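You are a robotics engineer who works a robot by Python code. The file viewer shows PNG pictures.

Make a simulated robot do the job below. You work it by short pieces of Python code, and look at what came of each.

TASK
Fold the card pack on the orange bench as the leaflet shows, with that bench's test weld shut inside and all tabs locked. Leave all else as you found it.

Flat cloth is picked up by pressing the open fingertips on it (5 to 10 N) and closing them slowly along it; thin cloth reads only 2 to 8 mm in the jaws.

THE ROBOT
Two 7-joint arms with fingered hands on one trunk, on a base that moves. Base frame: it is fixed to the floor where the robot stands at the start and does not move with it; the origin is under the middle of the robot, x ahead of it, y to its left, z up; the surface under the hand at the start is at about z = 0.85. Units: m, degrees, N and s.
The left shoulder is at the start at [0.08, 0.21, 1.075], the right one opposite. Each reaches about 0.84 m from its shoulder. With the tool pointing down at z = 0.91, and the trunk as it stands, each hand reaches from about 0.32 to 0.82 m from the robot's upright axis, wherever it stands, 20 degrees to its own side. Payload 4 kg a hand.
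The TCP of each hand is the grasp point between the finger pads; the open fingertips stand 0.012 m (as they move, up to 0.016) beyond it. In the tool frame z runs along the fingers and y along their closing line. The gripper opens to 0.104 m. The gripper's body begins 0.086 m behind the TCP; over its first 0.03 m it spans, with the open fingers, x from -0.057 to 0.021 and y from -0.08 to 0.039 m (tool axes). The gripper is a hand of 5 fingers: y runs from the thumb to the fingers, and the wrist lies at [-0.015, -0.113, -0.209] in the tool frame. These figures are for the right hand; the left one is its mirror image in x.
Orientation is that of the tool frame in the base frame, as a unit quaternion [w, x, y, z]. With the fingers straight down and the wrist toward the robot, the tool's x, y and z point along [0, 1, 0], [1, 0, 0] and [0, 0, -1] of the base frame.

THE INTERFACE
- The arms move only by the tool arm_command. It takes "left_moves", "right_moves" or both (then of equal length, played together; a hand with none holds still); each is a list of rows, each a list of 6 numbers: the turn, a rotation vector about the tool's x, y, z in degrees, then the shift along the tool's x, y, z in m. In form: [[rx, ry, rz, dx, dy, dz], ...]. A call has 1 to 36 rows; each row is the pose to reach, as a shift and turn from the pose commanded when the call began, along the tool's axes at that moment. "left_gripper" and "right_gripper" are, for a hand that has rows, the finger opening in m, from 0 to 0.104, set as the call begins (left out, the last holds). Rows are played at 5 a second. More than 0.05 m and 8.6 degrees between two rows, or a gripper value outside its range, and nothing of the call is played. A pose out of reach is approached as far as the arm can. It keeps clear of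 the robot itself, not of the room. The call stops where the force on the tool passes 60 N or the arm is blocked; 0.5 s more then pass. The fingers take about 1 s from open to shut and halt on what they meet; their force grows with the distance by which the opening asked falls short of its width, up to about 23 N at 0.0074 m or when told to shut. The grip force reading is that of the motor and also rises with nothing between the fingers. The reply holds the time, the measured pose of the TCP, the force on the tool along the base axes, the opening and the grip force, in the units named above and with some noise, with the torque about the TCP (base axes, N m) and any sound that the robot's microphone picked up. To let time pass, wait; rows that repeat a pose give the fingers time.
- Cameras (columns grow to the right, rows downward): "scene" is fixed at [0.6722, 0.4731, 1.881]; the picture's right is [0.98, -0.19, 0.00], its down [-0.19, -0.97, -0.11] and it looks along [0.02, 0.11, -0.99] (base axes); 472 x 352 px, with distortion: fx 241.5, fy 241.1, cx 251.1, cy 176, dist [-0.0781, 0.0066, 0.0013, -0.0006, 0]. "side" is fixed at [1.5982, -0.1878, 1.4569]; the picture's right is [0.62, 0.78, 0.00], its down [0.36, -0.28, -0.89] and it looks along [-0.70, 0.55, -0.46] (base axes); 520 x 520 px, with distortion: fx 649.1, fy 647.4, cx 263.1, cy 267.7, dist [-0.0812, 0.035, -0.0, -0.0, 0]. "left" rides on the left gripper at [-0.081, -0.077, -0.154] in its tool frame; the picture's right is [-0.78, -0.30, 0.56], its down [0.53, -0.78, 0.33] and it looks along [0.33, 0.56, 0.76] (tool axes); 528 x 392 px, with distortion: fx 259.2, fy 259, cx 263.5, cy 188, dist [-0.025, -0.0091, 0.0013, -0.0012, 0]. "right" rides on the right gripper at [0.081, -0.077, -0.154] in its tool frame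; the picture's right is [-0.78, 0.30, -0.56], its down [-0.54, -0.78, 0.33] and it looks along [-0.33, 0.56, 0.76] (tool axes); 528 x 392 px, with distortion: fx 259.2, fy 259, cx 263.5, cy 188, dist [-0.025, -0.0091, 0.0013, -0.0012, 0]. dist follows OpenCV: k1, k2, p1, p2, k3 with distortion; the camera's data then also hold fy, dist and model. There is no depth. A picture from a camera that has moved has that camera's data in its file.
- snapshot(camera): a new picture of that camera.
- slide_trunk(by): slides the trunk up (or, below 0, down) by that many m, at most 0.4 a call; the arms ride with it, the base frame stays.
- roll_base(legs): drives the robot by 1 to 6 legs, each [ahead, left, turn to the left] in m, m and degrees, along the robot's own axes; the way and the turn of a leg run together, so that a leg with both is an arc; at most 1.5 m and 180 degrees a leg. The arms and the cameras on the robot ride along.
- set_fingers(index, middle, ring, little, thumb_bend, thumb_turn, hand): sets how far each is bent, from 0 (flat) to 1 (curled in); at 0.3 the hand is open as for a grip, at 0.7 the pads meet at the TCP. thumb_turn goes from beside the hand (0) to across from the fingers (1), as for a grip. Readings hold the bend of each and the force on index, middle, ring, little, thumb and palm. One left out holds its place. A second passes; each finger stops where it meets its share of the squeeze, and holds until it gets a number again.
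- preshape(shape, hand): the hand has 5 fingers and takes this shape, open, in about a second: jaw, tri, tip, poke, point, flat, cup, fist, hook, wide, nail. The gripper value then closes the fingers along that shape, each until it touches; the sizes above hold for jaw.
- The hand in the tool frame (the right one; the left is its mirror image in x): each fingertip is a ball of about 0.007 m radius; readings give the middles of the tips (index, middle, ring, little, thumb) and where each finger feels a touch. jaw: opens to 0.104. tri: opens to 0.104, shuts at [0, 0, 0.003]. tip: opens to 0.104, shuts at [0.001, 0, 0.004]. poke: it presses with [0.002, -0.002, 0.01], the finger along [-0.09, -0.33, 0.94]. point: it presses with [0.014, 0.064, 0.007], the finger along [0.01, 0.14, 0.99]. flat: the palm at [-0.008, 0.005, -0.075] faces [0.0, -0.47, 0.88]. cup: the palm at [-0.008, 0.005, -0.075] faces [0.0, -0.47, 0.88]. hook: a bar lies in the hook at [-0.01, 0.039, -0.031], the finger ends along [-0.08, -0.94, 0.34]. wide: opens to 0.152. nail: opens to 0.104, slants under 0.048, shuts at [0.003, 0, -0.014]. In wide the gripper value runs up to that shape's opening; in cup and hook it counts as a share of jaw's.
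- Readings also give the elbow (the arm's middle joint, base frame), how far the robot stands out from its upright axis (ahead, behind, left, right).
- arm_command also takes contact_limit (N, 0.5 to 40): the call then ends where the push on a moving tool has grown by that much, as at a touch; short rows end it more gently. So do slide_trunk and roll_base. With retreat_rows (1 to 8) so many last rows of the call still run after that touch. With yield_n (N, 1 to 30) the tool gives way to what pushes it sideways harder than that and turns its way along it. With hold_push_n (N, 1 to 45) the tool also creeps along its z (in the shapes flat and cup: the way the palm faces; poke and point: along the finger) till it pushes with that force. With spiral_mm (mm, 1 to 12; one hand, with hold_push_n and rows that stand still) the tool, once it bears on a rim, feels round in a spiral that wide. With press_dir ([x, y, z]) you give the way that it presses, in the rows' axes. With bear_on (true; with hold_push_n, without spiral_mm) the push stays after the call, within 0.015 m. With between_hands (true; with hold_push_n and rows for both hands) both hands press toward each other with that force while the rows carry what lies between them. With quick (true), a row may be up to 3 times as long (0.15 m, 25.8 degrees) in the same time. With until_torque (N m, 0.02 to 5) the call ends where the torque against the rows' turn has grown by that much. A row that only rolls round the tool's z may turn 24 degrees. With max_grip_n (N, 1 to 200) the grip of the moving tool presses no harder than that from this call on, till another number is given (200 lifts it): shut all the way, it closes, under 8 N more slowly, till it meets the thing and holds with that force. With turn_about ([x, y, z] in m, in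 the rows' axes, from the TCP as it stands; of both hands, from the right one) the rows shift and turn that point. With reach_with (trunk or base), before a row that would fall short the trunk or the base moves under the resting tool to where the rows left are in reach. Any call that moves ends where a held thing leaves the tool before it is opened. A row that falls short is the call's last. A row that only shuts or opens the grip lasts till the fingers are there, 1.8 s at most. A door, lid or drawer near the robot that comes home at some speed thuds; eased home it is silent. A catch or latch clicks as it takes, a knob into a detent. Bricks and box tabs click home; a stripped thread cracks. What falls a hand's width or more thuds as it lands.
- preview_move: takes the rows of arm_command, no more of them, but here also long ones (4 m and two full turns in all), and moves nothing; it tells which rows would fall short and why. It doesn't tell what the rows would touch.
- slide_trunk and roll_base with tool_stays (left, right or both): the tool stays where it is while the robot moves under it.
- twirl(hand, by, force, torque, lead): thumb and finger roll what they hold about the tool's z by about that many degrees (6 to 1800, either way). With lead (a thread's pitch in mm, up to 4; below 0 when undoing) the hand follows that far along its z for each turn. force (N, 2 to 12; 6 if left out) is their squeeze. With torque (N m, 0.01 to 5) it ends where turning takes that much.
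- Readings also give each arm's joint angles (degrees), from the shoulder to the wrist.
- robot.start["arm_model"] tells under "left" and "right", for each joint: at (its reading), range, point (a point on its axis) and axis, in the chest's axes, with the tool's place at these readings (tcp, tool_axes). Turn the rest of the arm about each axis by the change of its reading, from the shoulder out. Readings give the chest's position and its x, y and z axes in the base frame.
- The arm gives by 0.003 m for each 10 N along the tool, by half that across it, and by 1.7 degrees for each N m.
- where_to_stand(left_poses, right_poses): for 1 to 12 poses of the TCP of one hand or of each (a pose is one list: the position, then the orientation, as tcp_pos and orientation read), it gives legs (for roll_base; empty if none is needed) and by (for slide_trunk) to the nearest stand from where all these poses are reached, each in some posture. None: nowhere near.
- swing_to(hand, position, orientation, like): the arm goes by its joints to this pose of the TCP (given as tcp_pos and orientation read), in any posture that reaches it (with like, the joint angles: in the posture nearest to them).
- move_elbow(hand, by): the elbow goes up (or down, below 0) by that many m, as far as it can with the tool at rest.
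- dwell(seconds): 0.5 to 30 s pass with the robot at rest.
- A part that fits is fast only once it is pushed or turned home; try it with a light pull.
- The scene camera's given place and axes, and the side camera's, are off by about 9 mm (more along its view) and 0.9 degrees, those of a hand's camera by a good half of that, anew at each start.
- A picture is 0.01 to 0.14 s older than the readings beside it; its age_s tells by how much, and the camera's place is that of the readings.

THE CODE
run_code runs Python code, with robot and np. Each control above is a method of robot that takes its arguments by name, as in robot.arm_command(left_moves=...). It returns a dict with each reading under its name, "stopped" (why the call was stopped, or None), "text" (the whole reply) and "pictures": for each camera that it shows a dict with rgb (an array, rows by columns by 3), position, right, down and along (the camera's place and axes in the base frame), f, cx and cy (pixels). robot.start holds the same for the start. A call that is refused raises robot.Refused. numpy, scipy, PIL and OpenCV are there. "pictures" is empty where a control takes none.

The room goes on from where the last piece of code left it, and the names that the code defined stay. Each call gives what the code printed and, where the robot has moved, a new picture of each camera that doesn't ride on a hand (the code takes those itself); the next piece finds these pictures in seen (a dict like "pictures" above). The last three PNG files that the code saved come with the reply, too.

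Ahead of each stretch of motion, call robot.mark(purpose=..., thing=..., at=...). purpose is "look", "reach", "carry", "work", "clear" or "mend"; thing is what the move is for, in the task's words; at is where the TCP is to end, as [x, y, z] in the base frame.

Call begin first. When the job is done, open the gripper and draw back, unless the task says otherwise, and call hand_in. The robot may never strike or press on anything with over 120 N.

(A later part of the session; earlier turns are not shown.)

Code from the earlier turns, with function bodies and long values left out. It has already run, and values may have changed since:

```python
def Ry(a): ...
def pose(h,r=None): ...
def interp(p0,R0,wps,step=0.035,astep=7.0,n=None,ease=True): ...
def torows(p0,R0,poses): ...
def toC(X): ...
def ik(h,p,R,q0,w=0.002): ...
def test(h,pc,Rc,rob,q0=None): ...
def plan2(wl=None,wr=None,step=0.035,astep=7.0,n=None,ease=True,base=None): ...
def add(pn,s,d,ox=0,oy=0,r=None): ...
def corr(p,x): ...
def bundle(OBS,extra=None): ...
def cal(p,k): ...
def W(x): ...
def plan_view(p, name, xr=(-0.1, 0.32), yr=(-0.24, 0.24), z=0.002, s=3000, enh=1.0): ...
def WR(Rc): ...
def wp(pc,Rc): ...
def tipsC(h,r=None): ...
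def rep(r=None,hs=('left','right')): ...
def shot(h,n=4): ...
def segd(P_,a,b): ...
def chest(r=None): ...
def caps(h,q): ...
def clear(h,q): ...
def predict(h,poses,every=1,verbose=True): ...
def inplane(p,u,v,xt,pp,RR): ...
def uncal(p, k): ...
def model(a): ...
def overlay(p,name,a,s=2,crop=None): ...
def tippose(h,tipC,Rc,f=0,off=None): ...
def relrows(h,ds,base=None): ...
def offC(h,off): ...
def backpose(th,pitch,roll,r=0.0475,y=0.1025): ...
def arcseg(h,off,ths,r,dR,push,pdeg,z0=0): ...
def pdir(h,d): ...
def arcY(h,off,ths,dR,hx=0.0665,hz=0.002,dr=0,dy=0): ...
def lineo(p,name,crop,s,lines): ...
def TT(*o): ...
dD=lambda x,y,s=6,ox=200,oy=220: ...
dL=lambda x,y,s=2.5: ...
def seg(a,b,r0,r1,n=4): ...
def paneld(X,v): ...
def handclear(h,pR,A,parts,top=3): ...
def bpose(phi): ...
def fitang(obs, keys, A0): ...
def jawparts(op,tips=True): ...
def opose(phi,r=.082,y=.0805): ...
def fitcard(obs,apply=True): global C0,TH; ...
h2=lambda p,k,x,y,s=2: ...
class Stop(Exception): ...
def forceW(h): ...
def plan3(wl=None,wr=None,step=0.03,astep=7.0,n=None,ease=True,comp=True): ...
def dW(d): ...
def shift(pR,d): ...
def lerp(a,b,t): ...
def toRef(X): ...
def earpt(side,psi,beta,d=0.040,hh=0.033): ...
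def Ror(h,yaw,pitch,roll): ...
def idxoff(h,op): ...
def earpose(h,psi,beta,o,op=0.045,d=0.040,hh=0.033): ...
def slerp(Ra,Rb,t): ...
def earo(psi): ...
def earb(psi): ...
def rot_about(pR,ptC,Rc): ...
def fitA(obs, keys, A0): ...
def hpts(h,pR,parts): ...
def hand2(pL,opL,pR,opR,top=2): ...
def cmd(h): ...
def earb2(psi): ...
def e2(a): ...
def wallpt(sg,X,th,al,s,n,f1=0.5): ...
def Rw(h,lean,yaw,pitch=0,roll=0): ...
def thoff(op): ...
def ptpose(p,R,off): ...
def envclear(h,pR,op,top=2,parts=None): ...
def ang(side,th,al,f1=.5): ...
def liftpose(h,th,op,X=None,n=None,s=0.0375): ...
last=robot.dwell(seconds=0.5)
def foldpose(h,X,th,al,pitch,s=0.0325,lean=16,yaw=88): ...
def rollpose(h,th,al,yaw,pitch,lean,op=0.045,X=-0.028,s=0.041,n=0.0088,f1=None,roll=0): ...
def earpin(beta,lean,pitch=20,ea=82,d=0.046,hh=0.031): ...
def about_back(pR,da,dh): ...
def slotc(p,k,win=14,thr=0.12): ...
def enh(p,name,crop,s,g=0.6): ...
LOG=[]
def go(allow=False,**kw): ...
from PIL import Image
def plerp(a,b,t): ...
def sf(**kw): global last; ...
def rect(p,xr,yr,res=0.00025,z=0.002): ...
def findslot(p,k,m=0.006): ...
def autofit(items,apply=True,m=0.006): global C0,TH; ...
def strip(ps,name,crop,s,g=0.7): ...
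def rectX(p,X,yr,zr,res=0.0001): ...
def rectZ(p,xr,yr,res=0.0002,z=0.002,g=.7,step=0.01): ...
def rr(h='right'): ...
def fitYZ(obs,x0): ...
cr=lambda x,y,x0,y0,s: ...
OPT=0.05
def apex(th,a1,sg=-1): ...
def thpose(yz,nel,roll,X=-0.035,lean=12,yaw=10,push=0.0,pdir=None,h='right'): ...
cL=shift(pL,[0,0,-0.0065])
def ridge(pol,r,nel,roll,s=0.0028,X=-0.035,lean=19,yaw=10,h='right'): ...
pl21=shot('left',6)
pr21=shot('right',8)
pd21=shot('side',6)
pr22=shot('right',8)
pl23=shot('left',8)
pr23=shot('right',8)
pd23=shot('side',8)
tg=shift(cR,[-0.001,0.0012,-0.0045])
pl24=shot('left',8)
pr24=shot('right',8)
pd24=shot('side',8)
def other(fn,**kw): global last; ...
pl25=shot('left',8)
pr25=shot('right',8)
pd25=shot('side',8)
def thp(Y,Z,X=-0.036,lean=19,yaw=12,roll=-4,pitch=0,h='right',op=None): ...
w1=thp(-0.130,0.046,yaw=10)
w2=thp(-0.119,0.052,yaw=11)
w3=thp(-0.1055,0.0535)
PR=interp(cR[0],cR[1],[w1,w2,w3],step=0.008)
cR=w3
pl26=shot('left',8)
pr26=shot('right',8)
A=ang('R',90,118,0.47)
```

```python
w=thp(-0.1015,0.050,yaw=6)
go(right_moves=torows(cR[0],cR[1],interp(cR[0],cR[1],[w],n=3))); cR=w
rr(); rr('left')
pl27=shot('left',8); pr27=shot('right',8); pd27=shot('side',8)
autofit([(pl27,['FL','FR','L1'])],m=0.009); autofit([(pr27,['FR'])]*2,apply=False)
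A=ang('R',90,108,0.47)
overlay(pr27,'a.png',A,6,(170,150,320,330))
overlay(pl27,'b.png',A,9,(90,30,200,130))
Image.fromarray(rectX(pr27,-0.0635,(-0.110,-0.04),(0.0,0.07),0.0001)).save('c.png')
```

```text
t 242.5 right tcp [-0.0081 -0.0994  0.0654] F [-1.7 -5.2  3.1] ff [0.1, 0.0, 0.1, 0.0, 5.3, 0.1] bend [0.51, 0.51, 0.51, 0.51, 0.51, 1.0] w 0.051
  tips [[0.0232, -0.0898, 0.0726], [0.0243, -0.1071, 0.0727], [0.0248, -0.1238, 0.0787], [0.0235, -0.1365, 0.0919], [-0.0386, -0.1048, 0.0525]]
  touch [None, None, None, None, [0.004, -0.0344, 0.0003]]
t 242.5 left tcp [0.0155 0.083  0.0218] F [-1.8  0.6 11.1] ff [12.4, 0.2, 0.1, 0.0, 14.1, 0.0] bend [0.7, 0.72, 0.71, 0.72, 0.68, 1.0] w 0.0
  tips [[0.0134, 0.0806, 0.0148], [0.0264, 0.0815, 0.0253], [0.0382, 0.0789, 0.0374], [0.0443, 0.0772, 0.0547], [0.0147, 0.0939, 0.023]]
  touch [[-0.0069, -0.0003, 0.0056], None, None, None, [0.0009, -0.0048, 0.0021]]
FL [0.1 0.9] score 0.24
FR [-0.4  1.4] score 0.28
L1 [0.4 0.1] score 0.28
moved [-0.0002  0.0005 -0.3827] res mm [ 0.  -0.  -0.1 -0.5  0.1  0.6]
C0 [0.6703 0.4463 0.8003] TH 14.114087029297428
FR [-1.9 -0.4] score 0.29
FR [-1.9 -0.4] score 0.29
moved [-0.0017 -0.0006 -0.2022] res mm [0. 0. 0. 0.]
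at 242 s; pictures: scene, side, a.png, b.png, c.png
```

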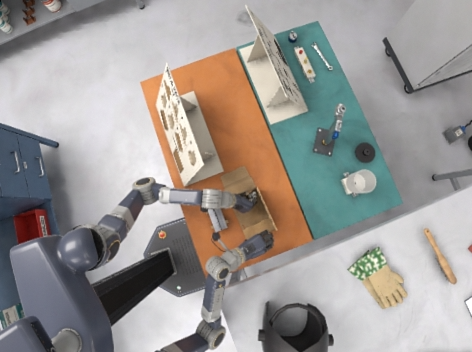

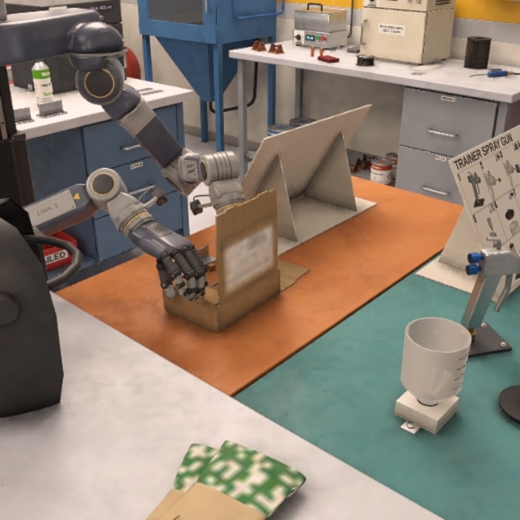

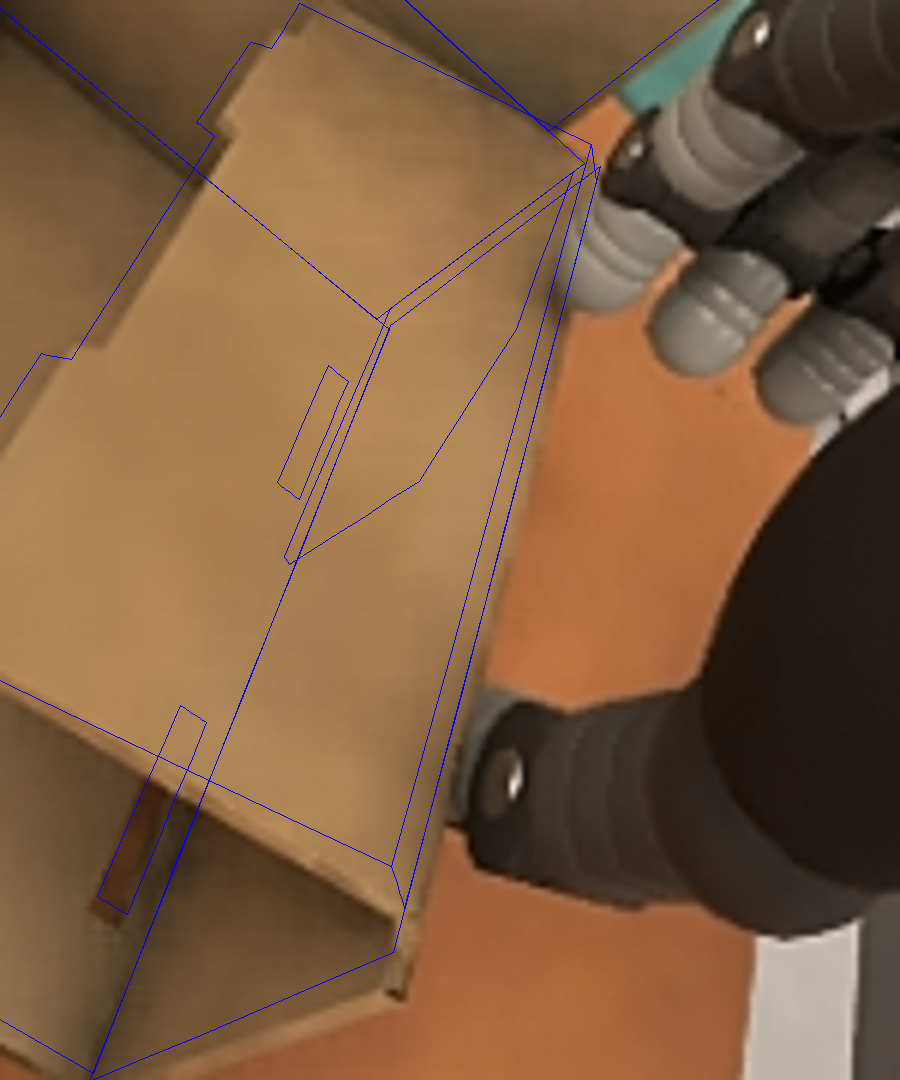

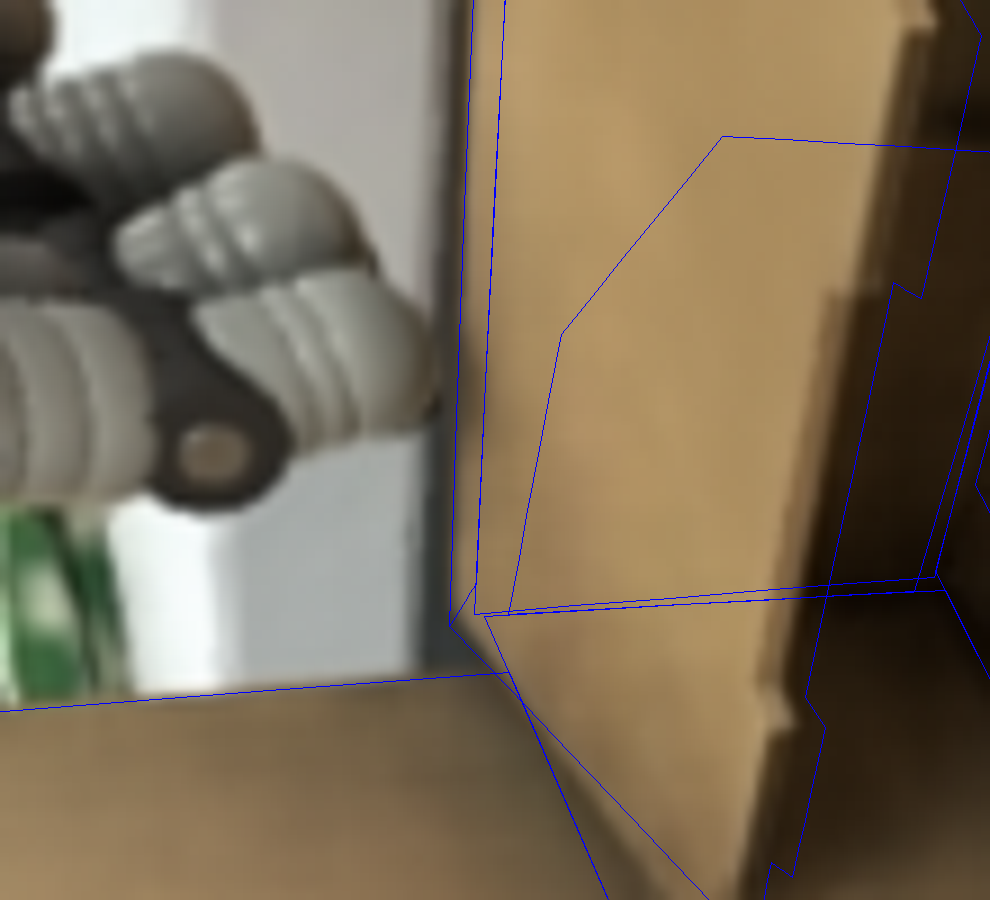

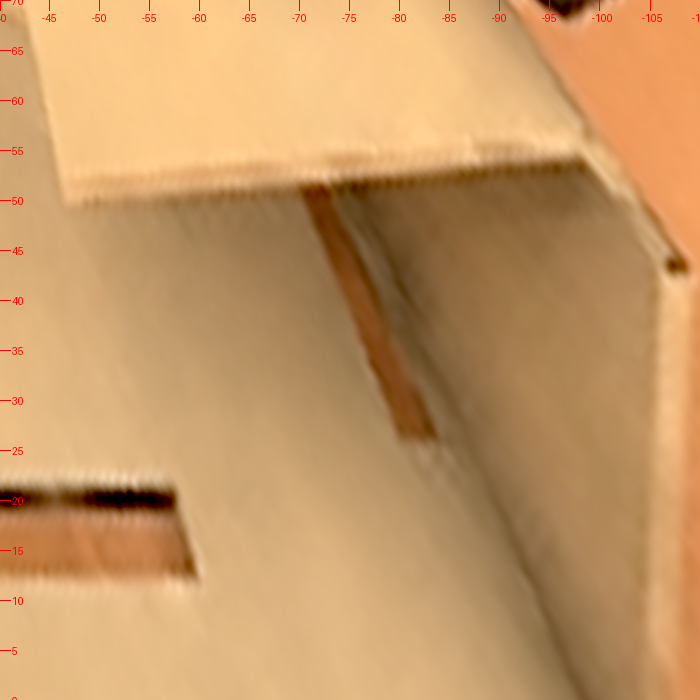

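```python
tg=shift(cR,[0,0.0005,-0.016])
PR=interp(cR[0],cR[1],[tg],n=8,ease=False)+[tg]
tL=shift(cL,[0.001,0,0.008])
PL=[cL]*2+interp(cL[0],cL[1],[tL],n=3,ease=False); PL+=[tL]*(len(PR)-len(PL))
robot.mark(purpose='work',thing='top crease of the right wall',at=[float(v) for v in shift(cR,[0,0,-0.008])[0]])
go(right_moves=torows(cR[0],cR[1],PR),left_moves=torows(cL[0],cL[1],PL)); cR=tg; cL=tL
rr(); rr('left')
pl28=shot('left',8); pr28=shot('right',8); pd28=shot('side',8)
autofit([(pl28,['FL','FR','L1'])],m=0.009); autofit([(pr28,['FR'])]*2,apply=False)
overlay(pr28,'a.png',A,5,(140,150,320,345))
overlay(pl28,'b.png',A,7,(90,0,240,130))
Image.fromarray(rectX(pr28,-0.0635,(-0.110,-0.04),(0.0,0.07),0.0001)).save('c.png')
```

```text
t 244.4 right tcp [-0.0069 -0.0983  0.0588] F [-5.8 -5.5 18.7] ff [12.9, 0.0, 0.0, 0.0, 8.6, 0.0] bend [0.51, 0.51, 0.51, 0.51, 0.52, 1.0] w 0.0506
  tips [[0.0237, -0.0891, 0.0657], [0.0256, -0.1054, 0.0665], [0.0264, -0.1221, 0.0724], [0.0252, -0.1349, 0.0855], [-0.0369, -0.1039, 0.045]]
  touch [[0.004, 0.0344, 0.011], None, None, None, [0.0045, -0.0348, -0.0037]]
t 244.4 left tcp [0.0164 0.0827 0.0229] F [3.  2.1 0.3] ff [10.0, 1.1, 0.1, 0.1, 12.0, 0.1] bend [0.69, 0.71, 0.71, 0.72, 0.7, 1.0] w 0.0
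  tips [[0.0139, 0.08, 0.0139], [0.0273, 0.0813, 0.0263], [0.0392, 0.0787, 0.0383], [0.0454, 0.0771, 0.0556], [0.0149, 0.0921, 0.0221]]
  touch [[-0.0068, 0.0009, 0.0055], [0.01, -0.0023, 0.0025], None, None, [0.0002, -0.0039, 0.002]]
FL [0.6 1.6] score 0.25
FR [0.1 2.4] score 0.29
L1 [0.9 0.9] score 0.27
moved [ 0.0003  0.0013 -0.3928] res mm [ 0.   0.  -0.1 -0.7  0.1  0.7]
C0 [0.6703 0.4476 0.8003] TH 13.721332107239604
FR [-1.4 -0.1] score 0.26
FR [-1.4 -0.1] score 0.26
moved [-0.0012 -0.0003 -0.1743] res mm [-0. -0. -0. -0.]
at 245 s; pictures: scene, side, a.png, b.png, c.png
```

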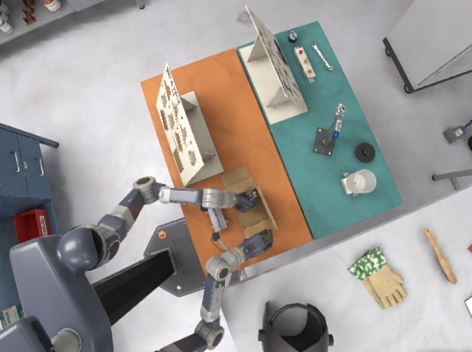

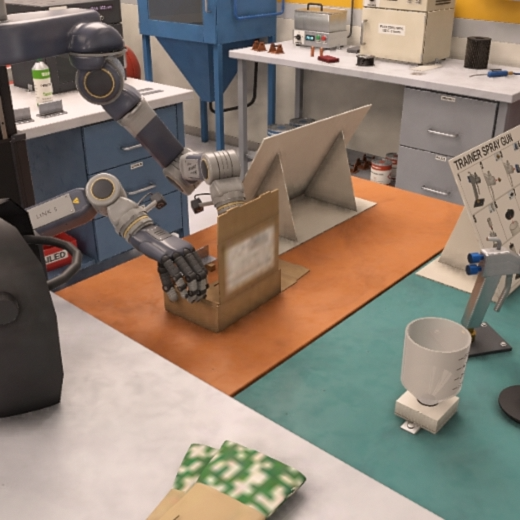

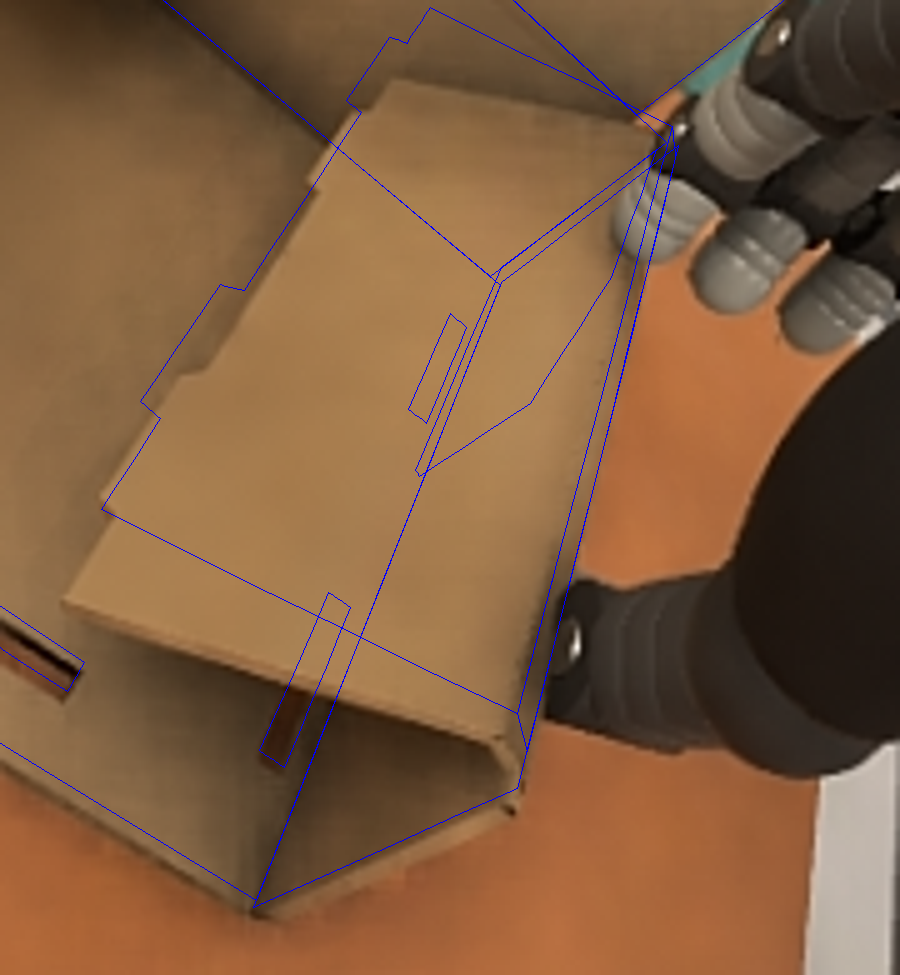

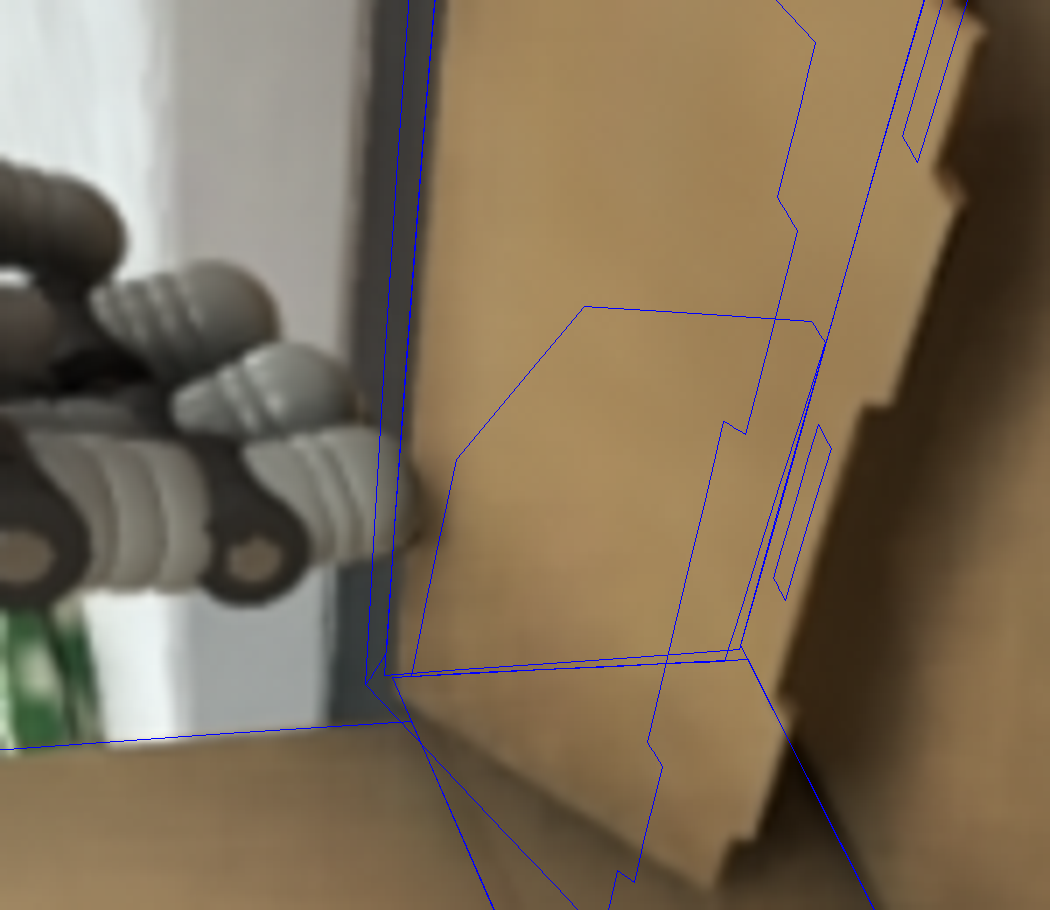

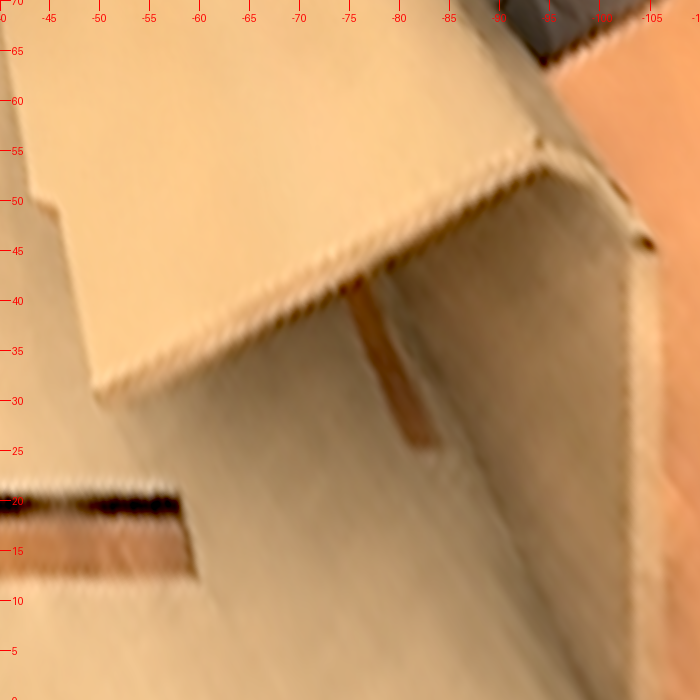

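```python
tL=shift(cL,[0.002,0,0.0032])
go(left_moves=torows(cL[0],cL[1],interp(cL[0],cL[1],[tL],n=2,ease=False)+[tL])); cL=tL
rr(); rr('left')
pl29=shot('left',8); pr29=shot('right',8); pd29=shot('side',8)
autofit([(pl29,['FL','FR','L1'])],m=0.009); autofit([(pr29,['FR'])]*2,apply=False)
strip([pd28,pd29],'a.png',(195,290,235,335),14)
overlay(pl29,'b.png',A,7,(90,0,240,130))
Image.fromarray(np.hstack([rectX(p,-0.0635,(-0.110,-0.04),(0.0,0.07),0.000125) for p in (pr28,pr29)])).save('c.png')
```

```text
t 245.8 right tcp [-0.0064 -0.0999  0.0583] F [-5.7 -5.1 16.9] ff [12.4, 0.0, 0.0, 0.1, 8.1, 0.0] bend [0.51, 0.51, 0.51, 0.51, 0.51, 1.0] w 0.0506
  tips [[0.0242, -0.0905, 0.0652], [0.0261, -0.1068, 0.066], [0.027, -0.1236, 0.0719], [0.0258, -0.1363, 0.085], [-0.0361, -0.1041, 0.0447]]
  touch [[0.0041, 0.0338, 0.0108], None, None, None, [0.0046, -0.0359, -0.004]]
t 245.8 left tcp [0.0181 0.0812 0.0274] F [ 2.9  1.3 -0.3] ff [10.1, 1.2, 0.1, 0.0, 12.4, 0.0] bend [0.69, 0.72, 0.71, 0.72, 0.69, 1.0] w 0.0
  tips [[0.0152, 0.0779, 0.0164], [0.029, 0.0798, 0.0308], [0.0409, 0.0774, 0.0428], [0.0472, 0.0758, 0.0601], [0.0166, 0.0906, 0.0266]]
  touch [[-0.0087, 0.0015, 0.0051], [0.01, -0.0024, 0.0035], None, None, [-0.0004, -0.004, 0.0024]]
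FL [ 0.9 -0.1] score 0.24
FR [-0.4  0.9] score 0.26
L1 [ 1.9 -0.4] score 0.24
moved [ 0.0003 -0.0007 -0.9595] res mm [ 0.2  0.4 -0.1 -0.6 -0.1  0.3]
C0 [0.6707 0.447  0.8003] TH 12.761828772473075
FR [0.1 0.4] score 0.25
FR [0.1 0.4] score 0.25
moved [ 0.0002  0.0003 -0.0466] res mm [0. 0. 0. 0.]
at 246 s; pictures: scene, side, a.png, b.png, c.png
```

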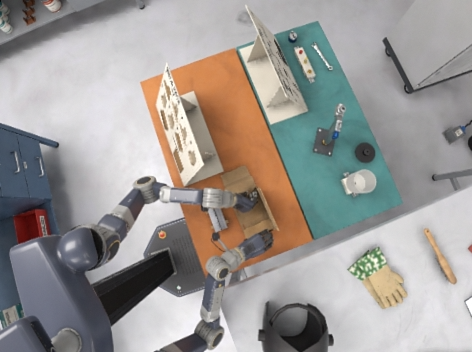

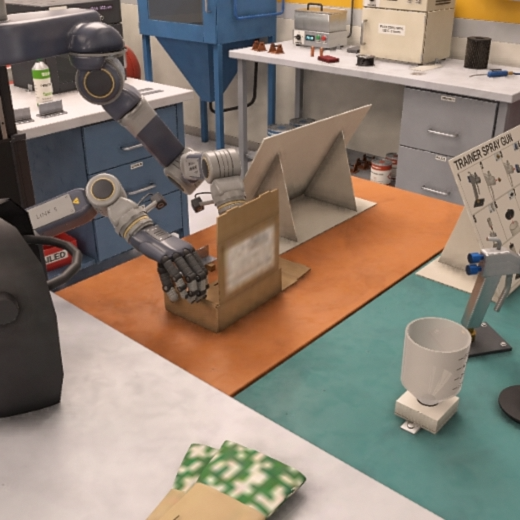

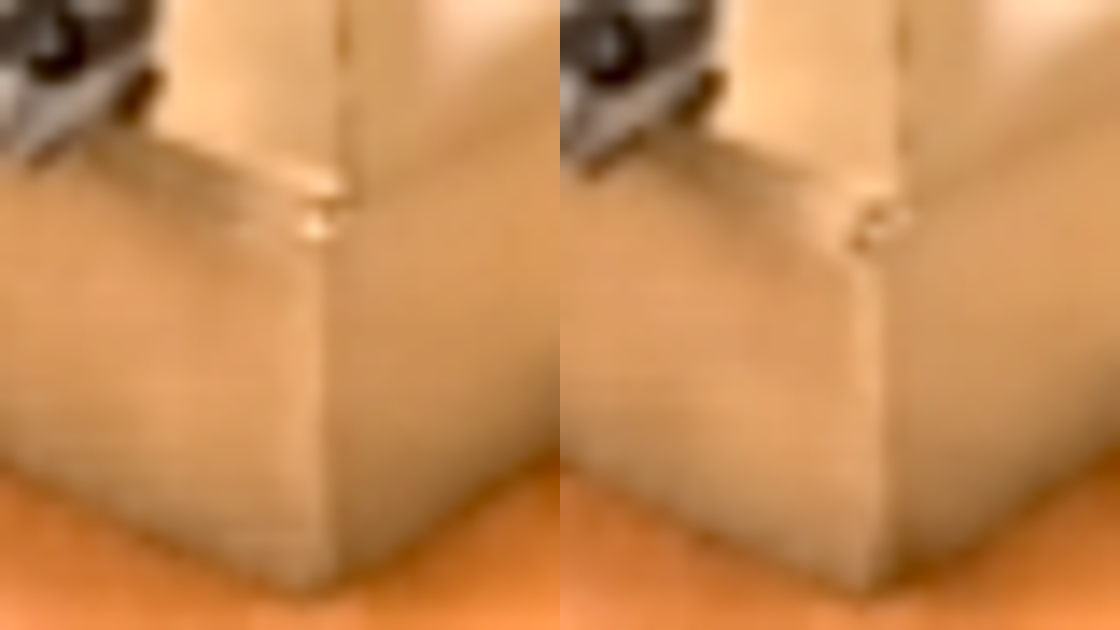

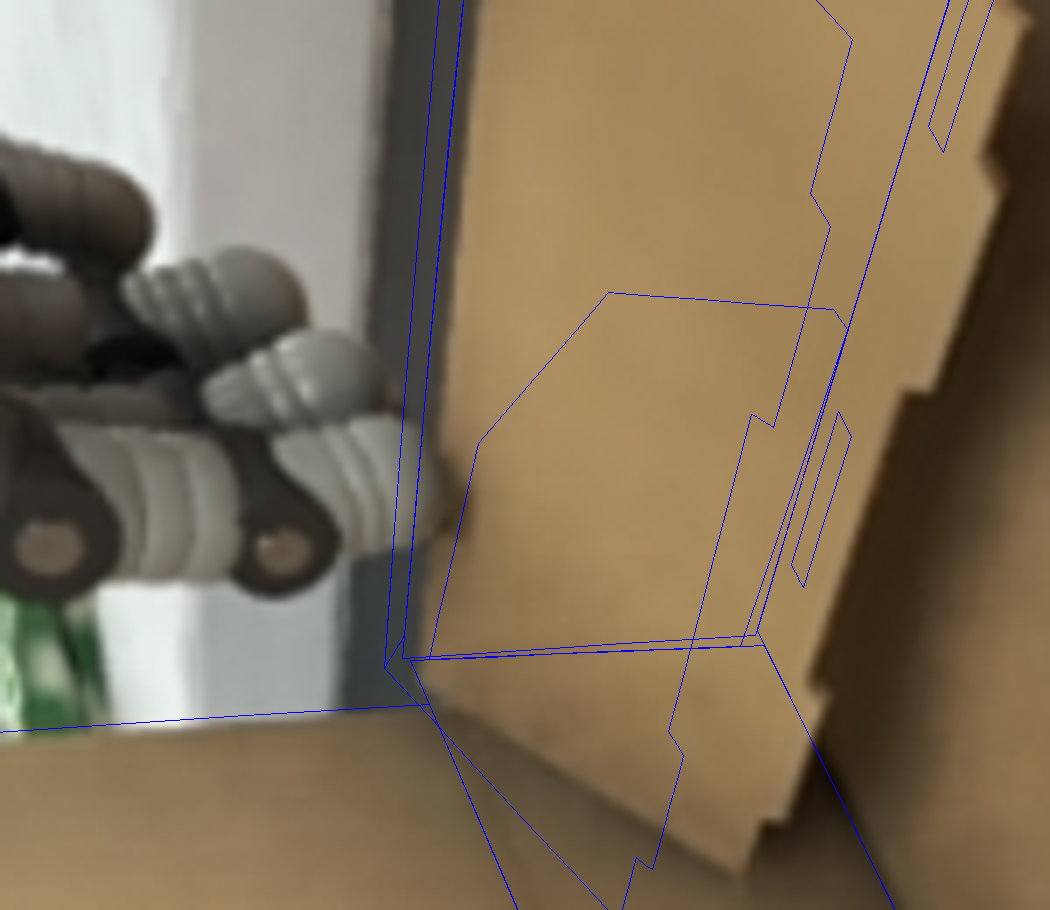

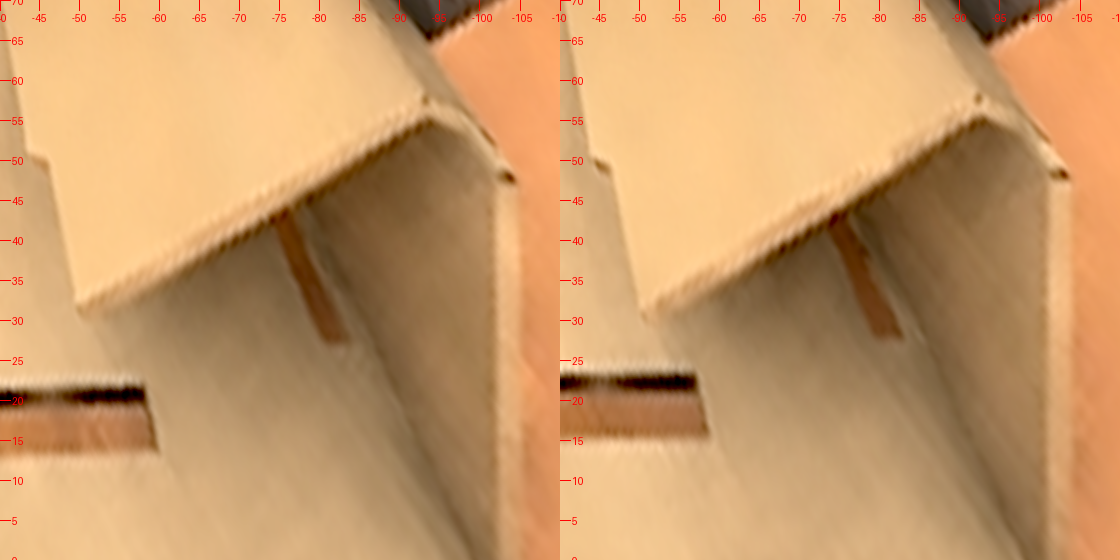

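```python
tg=shift(cR,[-0.005,-0.0005,-0.011])
go(right_moves=torows(cR[0],cR[1],interp(cR[0],cR[1],[tg],n=5,ease=False)+[tg])); cR=tg
rr(); rr('left')
pl30=shot('left',8); pr30=shot('right',8); pd30=shot('side',8)
autofit([(pl30,['FL','FR','L1'])],m=0.009); autofit([(pr30,['FR'])]*2,apply=False)
overlay(pl30,'b.png',A,6,(90,0,260,140))
Image.fromarray(np.hstack([rectX(p,-0.0635,(-0.110,-0.04),(0.0,0.07),0.000125) for p in (pr29,pr30)])).save('c.png')
```

```text
t 247.8 right tcp [-0.0078 -0.0971  0.0546] F [-0.2 -7.  29.4] ff [16.9, 0.0, 0.0, 0.1, 14.9, 0.0] bend [0.49, 0.51, 0.51, 0.51, 0.51, 1.0] w 0.0501
  tips [[0.0254, -0.0865, 0.0625], [0.0247, -0.1033, 0.0627], [0.026, -0.12, 0.0686], [0.025, -0.1329, 0.0816], [-0.0343, -0.1026, 0.0421]]
  touch [[0.0039, 0.037, 0.0115], None, None, None, [0.0057, -0.0393, -0.0152]]
t 247.8 left tcp [0.0168 0.0818 0.0277] F [ 3.3  2.1 -0.4] ff [10.4, 1.0, 0.0, 0.0, 12.5, 0.1] bend [0.69, 0.72, 0.71, 0.72, 0.69, 1.0] w 0.0
  tips [[0.0139, 0.0784, 0.0167], [0.0277, 0.0806, 0.0311], [0.0397, 0.0783, 0.0431], [0.046, 0.0768, 0.0604], [0.0151, 0.0912, 0.0269]]
  touch [[-0.008, 0.0004, 0.006], [0.0093, -0.003, 0.0029], None, None, [-0.0014, -0.0042, 0.002]]
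FL [ 0.4 -0.1] score 0.23
FR [0.1 0.9] score 0.29
L1 [ 0.6 -0.1] score 0.26
moved [ 0.0002  0.     -0.2357] res mm [ 0.1  0.4 -0.1 -0.6  0.   0.3]
C0 [0.671  0.4471 0.8003] TH 12.526111236011914
FR [2.1 0.9] score 0.26
FR [2.1 0.9] score 0.26
moved [0.002  0.001  0.1524] res mm [0. 0. 0. 0.]
at 249 s; pictures: scene, side, b.png, c.png
```

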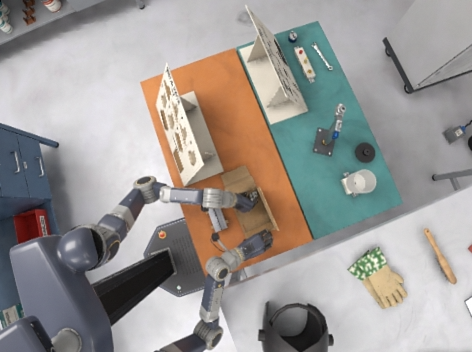

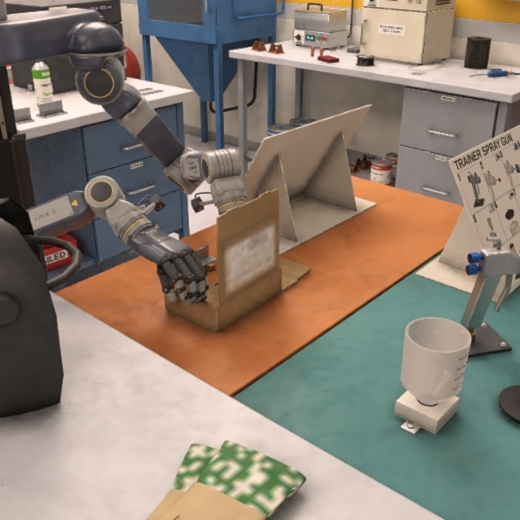

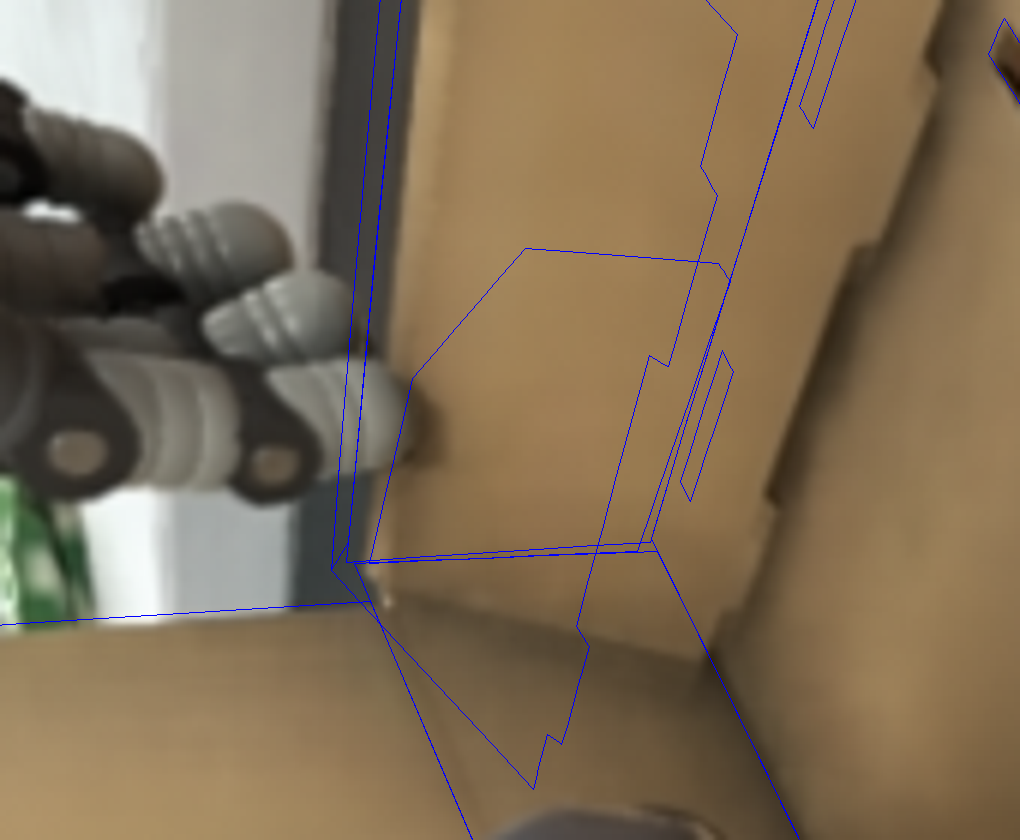

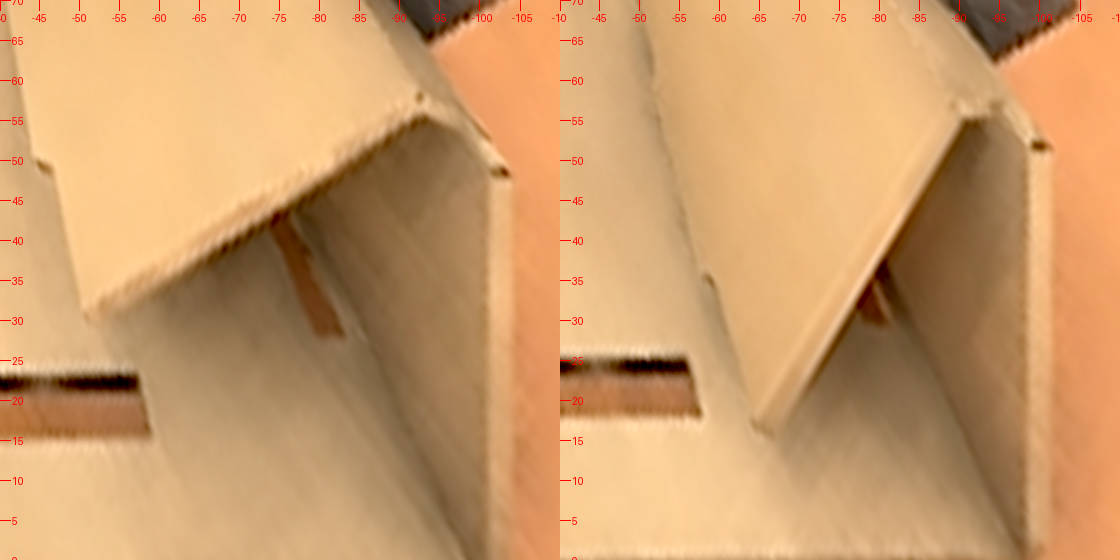

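```python
pc=toC(cR[0]+cR[1]@np.array([0.0,-0.039,-0.012]))
tg=shift(rot_about(cR,pc,Ry(5.0)),[0,0,-0.001])
print(toC(tg[0]+tg[1]@idxoff('right',OPT))-toC(cR[0]+cR[1]@idxoff('right',OPT)))
tg=shift(tg,[0.0005,0,0])
go(right_moves=torows(cR[0],cR[1],interp(cR[0],cR[1],[tg],n=3,ease=False)+[tg])); cR=tg
rr(); rr('left')
pl31=shot('left',8); pr31=shot('right',8); pd31=shot('side',8)
autofit([(pl31,['FL','FR','L1'])],m=0.009); autofit([(pr31,['FR'])]*2,apply=False)
overlay(pl31,'b.png',A,6,(90,0,260,140))
Image.fromarray(np.hstack([rectX(p,-0.0635,(-0.110,-0.04),(0.0,0.07),0.000125) for p in (pr30,pr31)])).save('c.png')
```

```text
[ 0.0003  0.     -0.0073]
t 250.2 right tcp [-0.0059 -0.098   0.0545] F [-0.2 -6.1 32.9] ff [35.7, 0.1, 0.0, 0.0, 13.2, 0.0] bend [0.5, 0.51, 0.51, 0.51, 0.49, 1.0] w 0.053
  tips [[0.0254, -0.088, 0.0614], [0.0271, -0.1037, 0.061], [0.0288, -0.1204, 0.0668], [0.0286, -0.1333, 0.0799], [-0.0372, -0.1045, 0.041]]
  touch [[0.0016, 0.0352, 0.0105], None, None, None, [0.0047, -0.0372, -0.0055]]
t 250.2 left tcp [0.0162 0.0826 0.0264] F [ 4.1  2.  -0.1] ff [9.1, 2.5, 0.0, 0.1, 12.1, 0.1] bend [0.7, 0.72, 0.71, 0.72, 0.68, 1.0] w 0.0005
  tips [[0.0154, 0.0797, 0.0189], [0.0263, 0.081, 0.0308], [0.0391, 0.0792, 0.0418], [0.0454, 0.0777, 0.0592], [0.0155, 0.0919, 0.0267]]
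  touch [[-0.006, -0.0005, 0.005], [0.0095, -0.0029, 0.0031], None, None, [0.0009, -0.0038, 0.0015]]
FL [ 2.6 -0.6] score 0.24
FR [1.9 0.1] score 0.30
L1 [ 3.1 -0.1] score 0.24
moved [ 0.0023 -0.0006 -0.4947] res mm [ 0.   0.5  0.  -0.3 -0.1 -0.2]
C0 [0.6733 0.447  0.8003] TH 12.031421976782651
FR [-1.4 -0.1] score 0.28
FR [-1.4 -0.1] score 0.28
moved [-0.0012 -0.0003 -0.1743] res mm [-0. -0. -0. -0.]
at 250 s; pictures: scene, side, b.png, c.png
```

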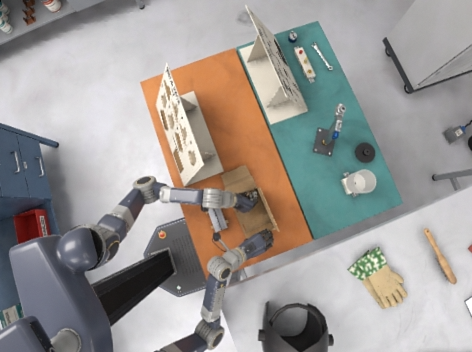

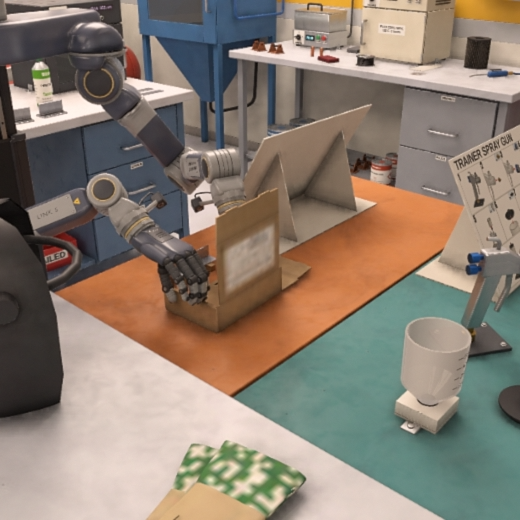

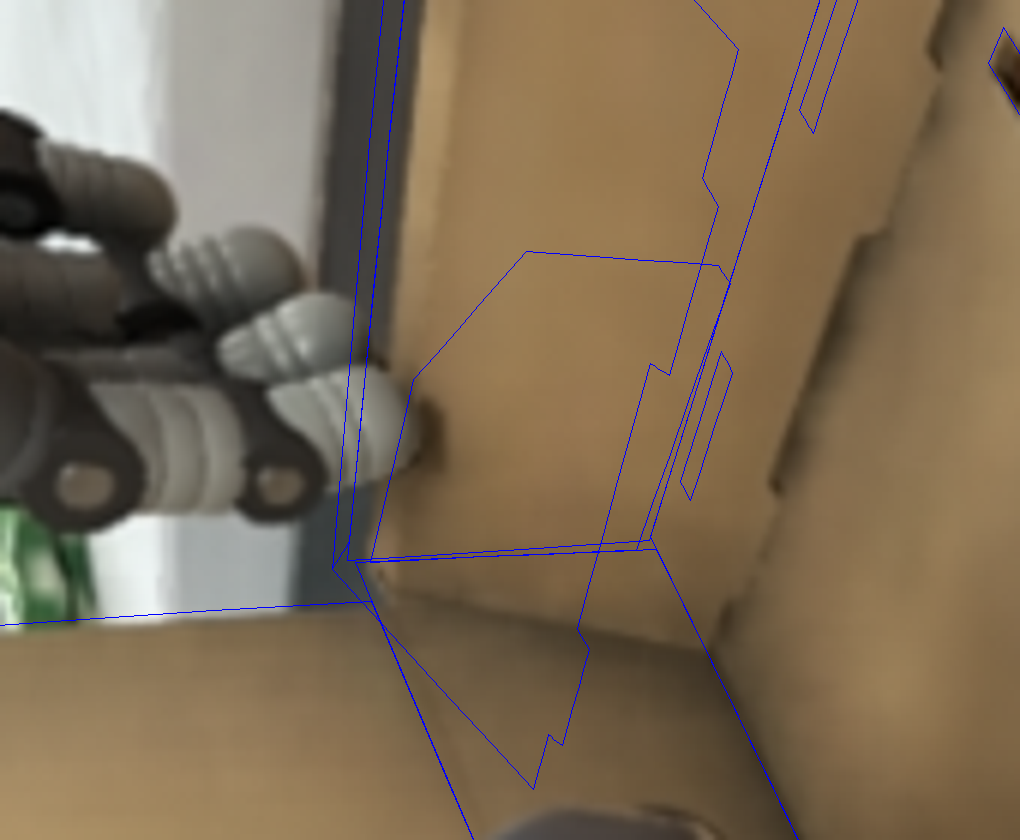

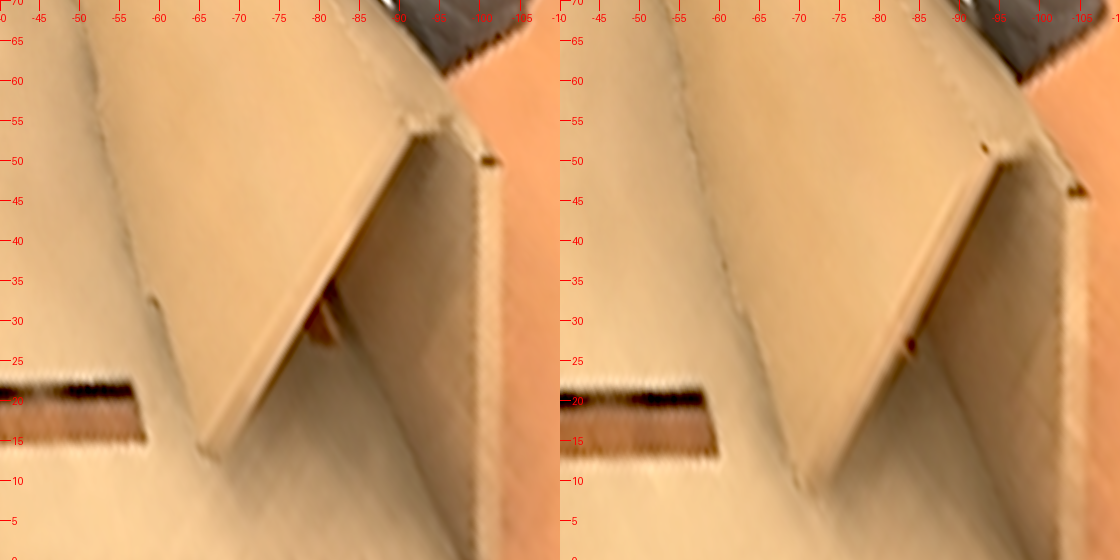

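```python
rr()
OP2=0.05
w1=thp(-0.1035,0.050,X=-0.038,lean=19,yaw=10,roll=-4)
w2=thp(-0.1045,0.051,X=-0.034,lean=20,yaw=40,roll=-2)
w3=thp(-0.1045,0.048,X=-0.030,lean=17,yaw=66,roll=0,pitch=4)
w4=thp(-0.1045,0.043,X=-0.027,lean=12,yaw=86,roll=0,pitch=9)
PR=interp(cR[0],cR[1],[w1,w2,w3,w4],step=0.008,astep=8)
q=predict('right',PR,verbose=False); print(len(PR),[float(clear('right',x)[0][0]) for x in q],q[-1].round(0))
A=ang('R',90,136,0.56); A['back']=90
for x in PR: print(toC(x[0]+x[1]@idxoff('right',OP2)).round(3),handclear('right',x,A,{k:v for k,v in jawparts(OP2).items() if k!='th'},2),hand2(pose('left'),0.002,x,OP2)[0])
```

```text
t 250.2 right tcp [-0.0073 -0.0974  0.0545] F [-0.2 -6.1 32.9] ff [35.7, 0.1, 0.0, 0.0, 13.2, 0.0] bend [0.5, 0.51, 0.51, 0.51, 0.49, 1.0] w 0.053
  tips [[0.0238, -0.0872, 0.0614], [0.0257, -0.1029, 0.061], [0.0276, -0.1196, 0.0668], [0.0275, -0.1325, 0.0799], [-0.0386, -0.1042, 0.041]]
  touch [[0.0016, 0.0352, 0.0105], None, None, None, [0.0047, -0.0372, -0.0055]]
15 [0.031, 0.031, 0.031, 0.031, 0.031, 0.033, 0.034, 0.037, 0.041, 0.049, 0.059, 0.059, 0.051, 0.046, 0.044] [  7.  59. -66.  69.  61. -69. -41.]
[ 0.022 -0.088  0.039] [(-0.004, 'idx_up', 'iR'), (-0.002, 'mid_up', 'wR')] (0.069, 'wrist', 'cam')
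[ 0.022 -0.088  0.047] [(-0.003, 'idx_tip', 'iR'), (-0.001, 'mid_tip', 'wR')] (0.069, 'wrist', 'cam')
[ 0.022 -0.087  0.056] [(-0.006, 'idx_tip', 'iR'), (-0.001, 'mid_tip', 'wR')] (0.07, 'wrist', 'cam')
[ 0.022 -0.087  0.064] [(0.0, 'idx_tip', 'sR'), (0.004, 'mid_tip', 'wR')] (0.07, 'wrist', 'cam')
[ 0.021 -0.083  0.068] [(0.006, 'idx_tip', 'iR'), (0.007, 'mid_tip', 'sR')] (0.078, 'wrist', 'cam')
[ 0.018 -0.075  0.067] [(0.005, 'mid_tip', 'sR'), (0.011, 'idx_tip', 'iR')] (0.071, 'little_up', 'idx_up')
[ 0.015 -0.067  0.066] [(0.007, 'mid_tip', 'sR'), (0.012, 'ring_tip', 'sR')] (0.062, 'little_up', 'idx_up')
[ 0.011 -0.06   0.065] [(0.012, 'ring_tip', 'sR'), (0.013, 'mid_tip', 'iR')] (0.053, 'little_up', 'idx_up')
[ 0.007 -0.055  0.061] [(0.013, 'ring_tip', 'sR'), (0.016, 'mid_tip', 'iR')] (0.047, 'little_up', 'idx_up')
[ 0.002 -0.05   0.057] [(0.016, 'ring_tip', 'iR'), (0.017, 'mid_tip', 'iR')] (0.041, 'ring_up', 'idx_up')
[-0.004 -0.046  0.052] [(0.019, 'mid_tip', 'iR'), (0.019, 'ring_tip', 'iR')] (0.035, 'mid_up', 'idx_up')
[-0.01  -0.042  0.047] [(0.019, 'mid_tip', 'iR'), (0.02, 'idx_tip', 'iR')] (0.03, 'mid_up', 'idx_up')
[-0.016 -0.041  0.041] [(0.017, 'idx_tip', 'iR'), (0.017, 'mid_tip', 'iR')] (0.025, 'idx_up', 'idx_up')
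[-0.023 -0.04   0.035] [(0.013, 'idx_tip', 'iR'), (0.014, 'mid_tip', 'iR')] (0.023, 'idx_up', 'idx_up')
[-0.026 -0.04   0.032] [(0.011, 'idx_tip', 'iR'), (0.013, 'mid_tip', 'iR')] (0.023, 'idx_up', 'idx_up')
at 250 s; pictures: none, as the robot has not moved
```

```python
robot.mark(purpose='reach',thing='right inner wall of the card pack',at=[float(v) for v in w4[0]])
go(allow=True,right_moves=torows(cR[0],cR[1],PR)); cR=w4 if not last['stopped'] else pose('right')
rr(); rr('left')
pl32=shot('left',8); pr32=shot('right',8); pd32=shot('side',8)
autofit([(pl32,['FL','FR','L1'])],m=0.009); autofit([(pr32,['FR'])]*2,apply=False)
overlay(pl32,'b.png',A,5,(70,0,280,150))
overlay(pr32,'a.png',A,5,(160,110,360,300))
Image.fromarray(rectX(pr32,-0.0635,(-0.115,-0.04),(0.0,0.07),0.000125)).save('c.png')
```

```text
t 254.2 right tcp [-0.0242 -0.0705  0.0435] F [-0.2 -0.5 -0.2] ff [0.0, 0.5, 0.1, 0.1, 1.3, 0.0] bend [0.5, 0.5, 0.51, 0.51, 0.5, 1.0] w 0.0509
  tips [[-0.0266, -0.0394, 0.0345], [-0.0089, -0.0396, 0.0386], [0.0064, -0.0402, 0.0451], [0.0176, -0.0377, 0.0594], [-0.0267, -0.1034, 0.0447]]
  touch [None, [-0.0107, 0.0273, 0.0048], None, None, [-0.0001, -0.0267, -0.0024]]
t 254.2 left tcp [0.0137 0.0834 0.0264] F [ 0.4 -0.2  0.1] ff [10.2, 1.5, 0.0, 0.0, 12.3, 0.1] bend [0.7, 0.72, 0.71, 0.72, 0.68, 1.0] w 0.0004
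  tips [[0.0128, 0.0804, 0.0189], [0.0238, 0.0818, 0.0307], [0.0366, 0.0802, 0.0417], [0.043, 0.0788, 0.0591], [0.0128, 0.0927, 0.0267]]
  touch [[-0.0066, 0.0003, 0.0051], [0.0094, -0.0023, 0.0014], None, None, [0.0014, -0.0047, 0.0023]]
FL [-5.9  7.9] score 0.24
FR [-8.1  8.4] score 0.35
L1 [-4.6  7.1] score 0.28
moved [-0.007   0.0065 -1.5027] res mm [ 0.   0.1 -0.1 -0.4  0.   0.3]
C0 [0.6651 0.4519 0.8003] TH 10.52876820653077
FR [-1.1  0.9] score 0.25
FR [-1.1  0.9] score 0.25
moved [-0.0009  0.0006 -0.3105] res mm [-0. -0. -0. -0.]
at 254 s; pictures: scene, side, b.png, a.png, c.png
```

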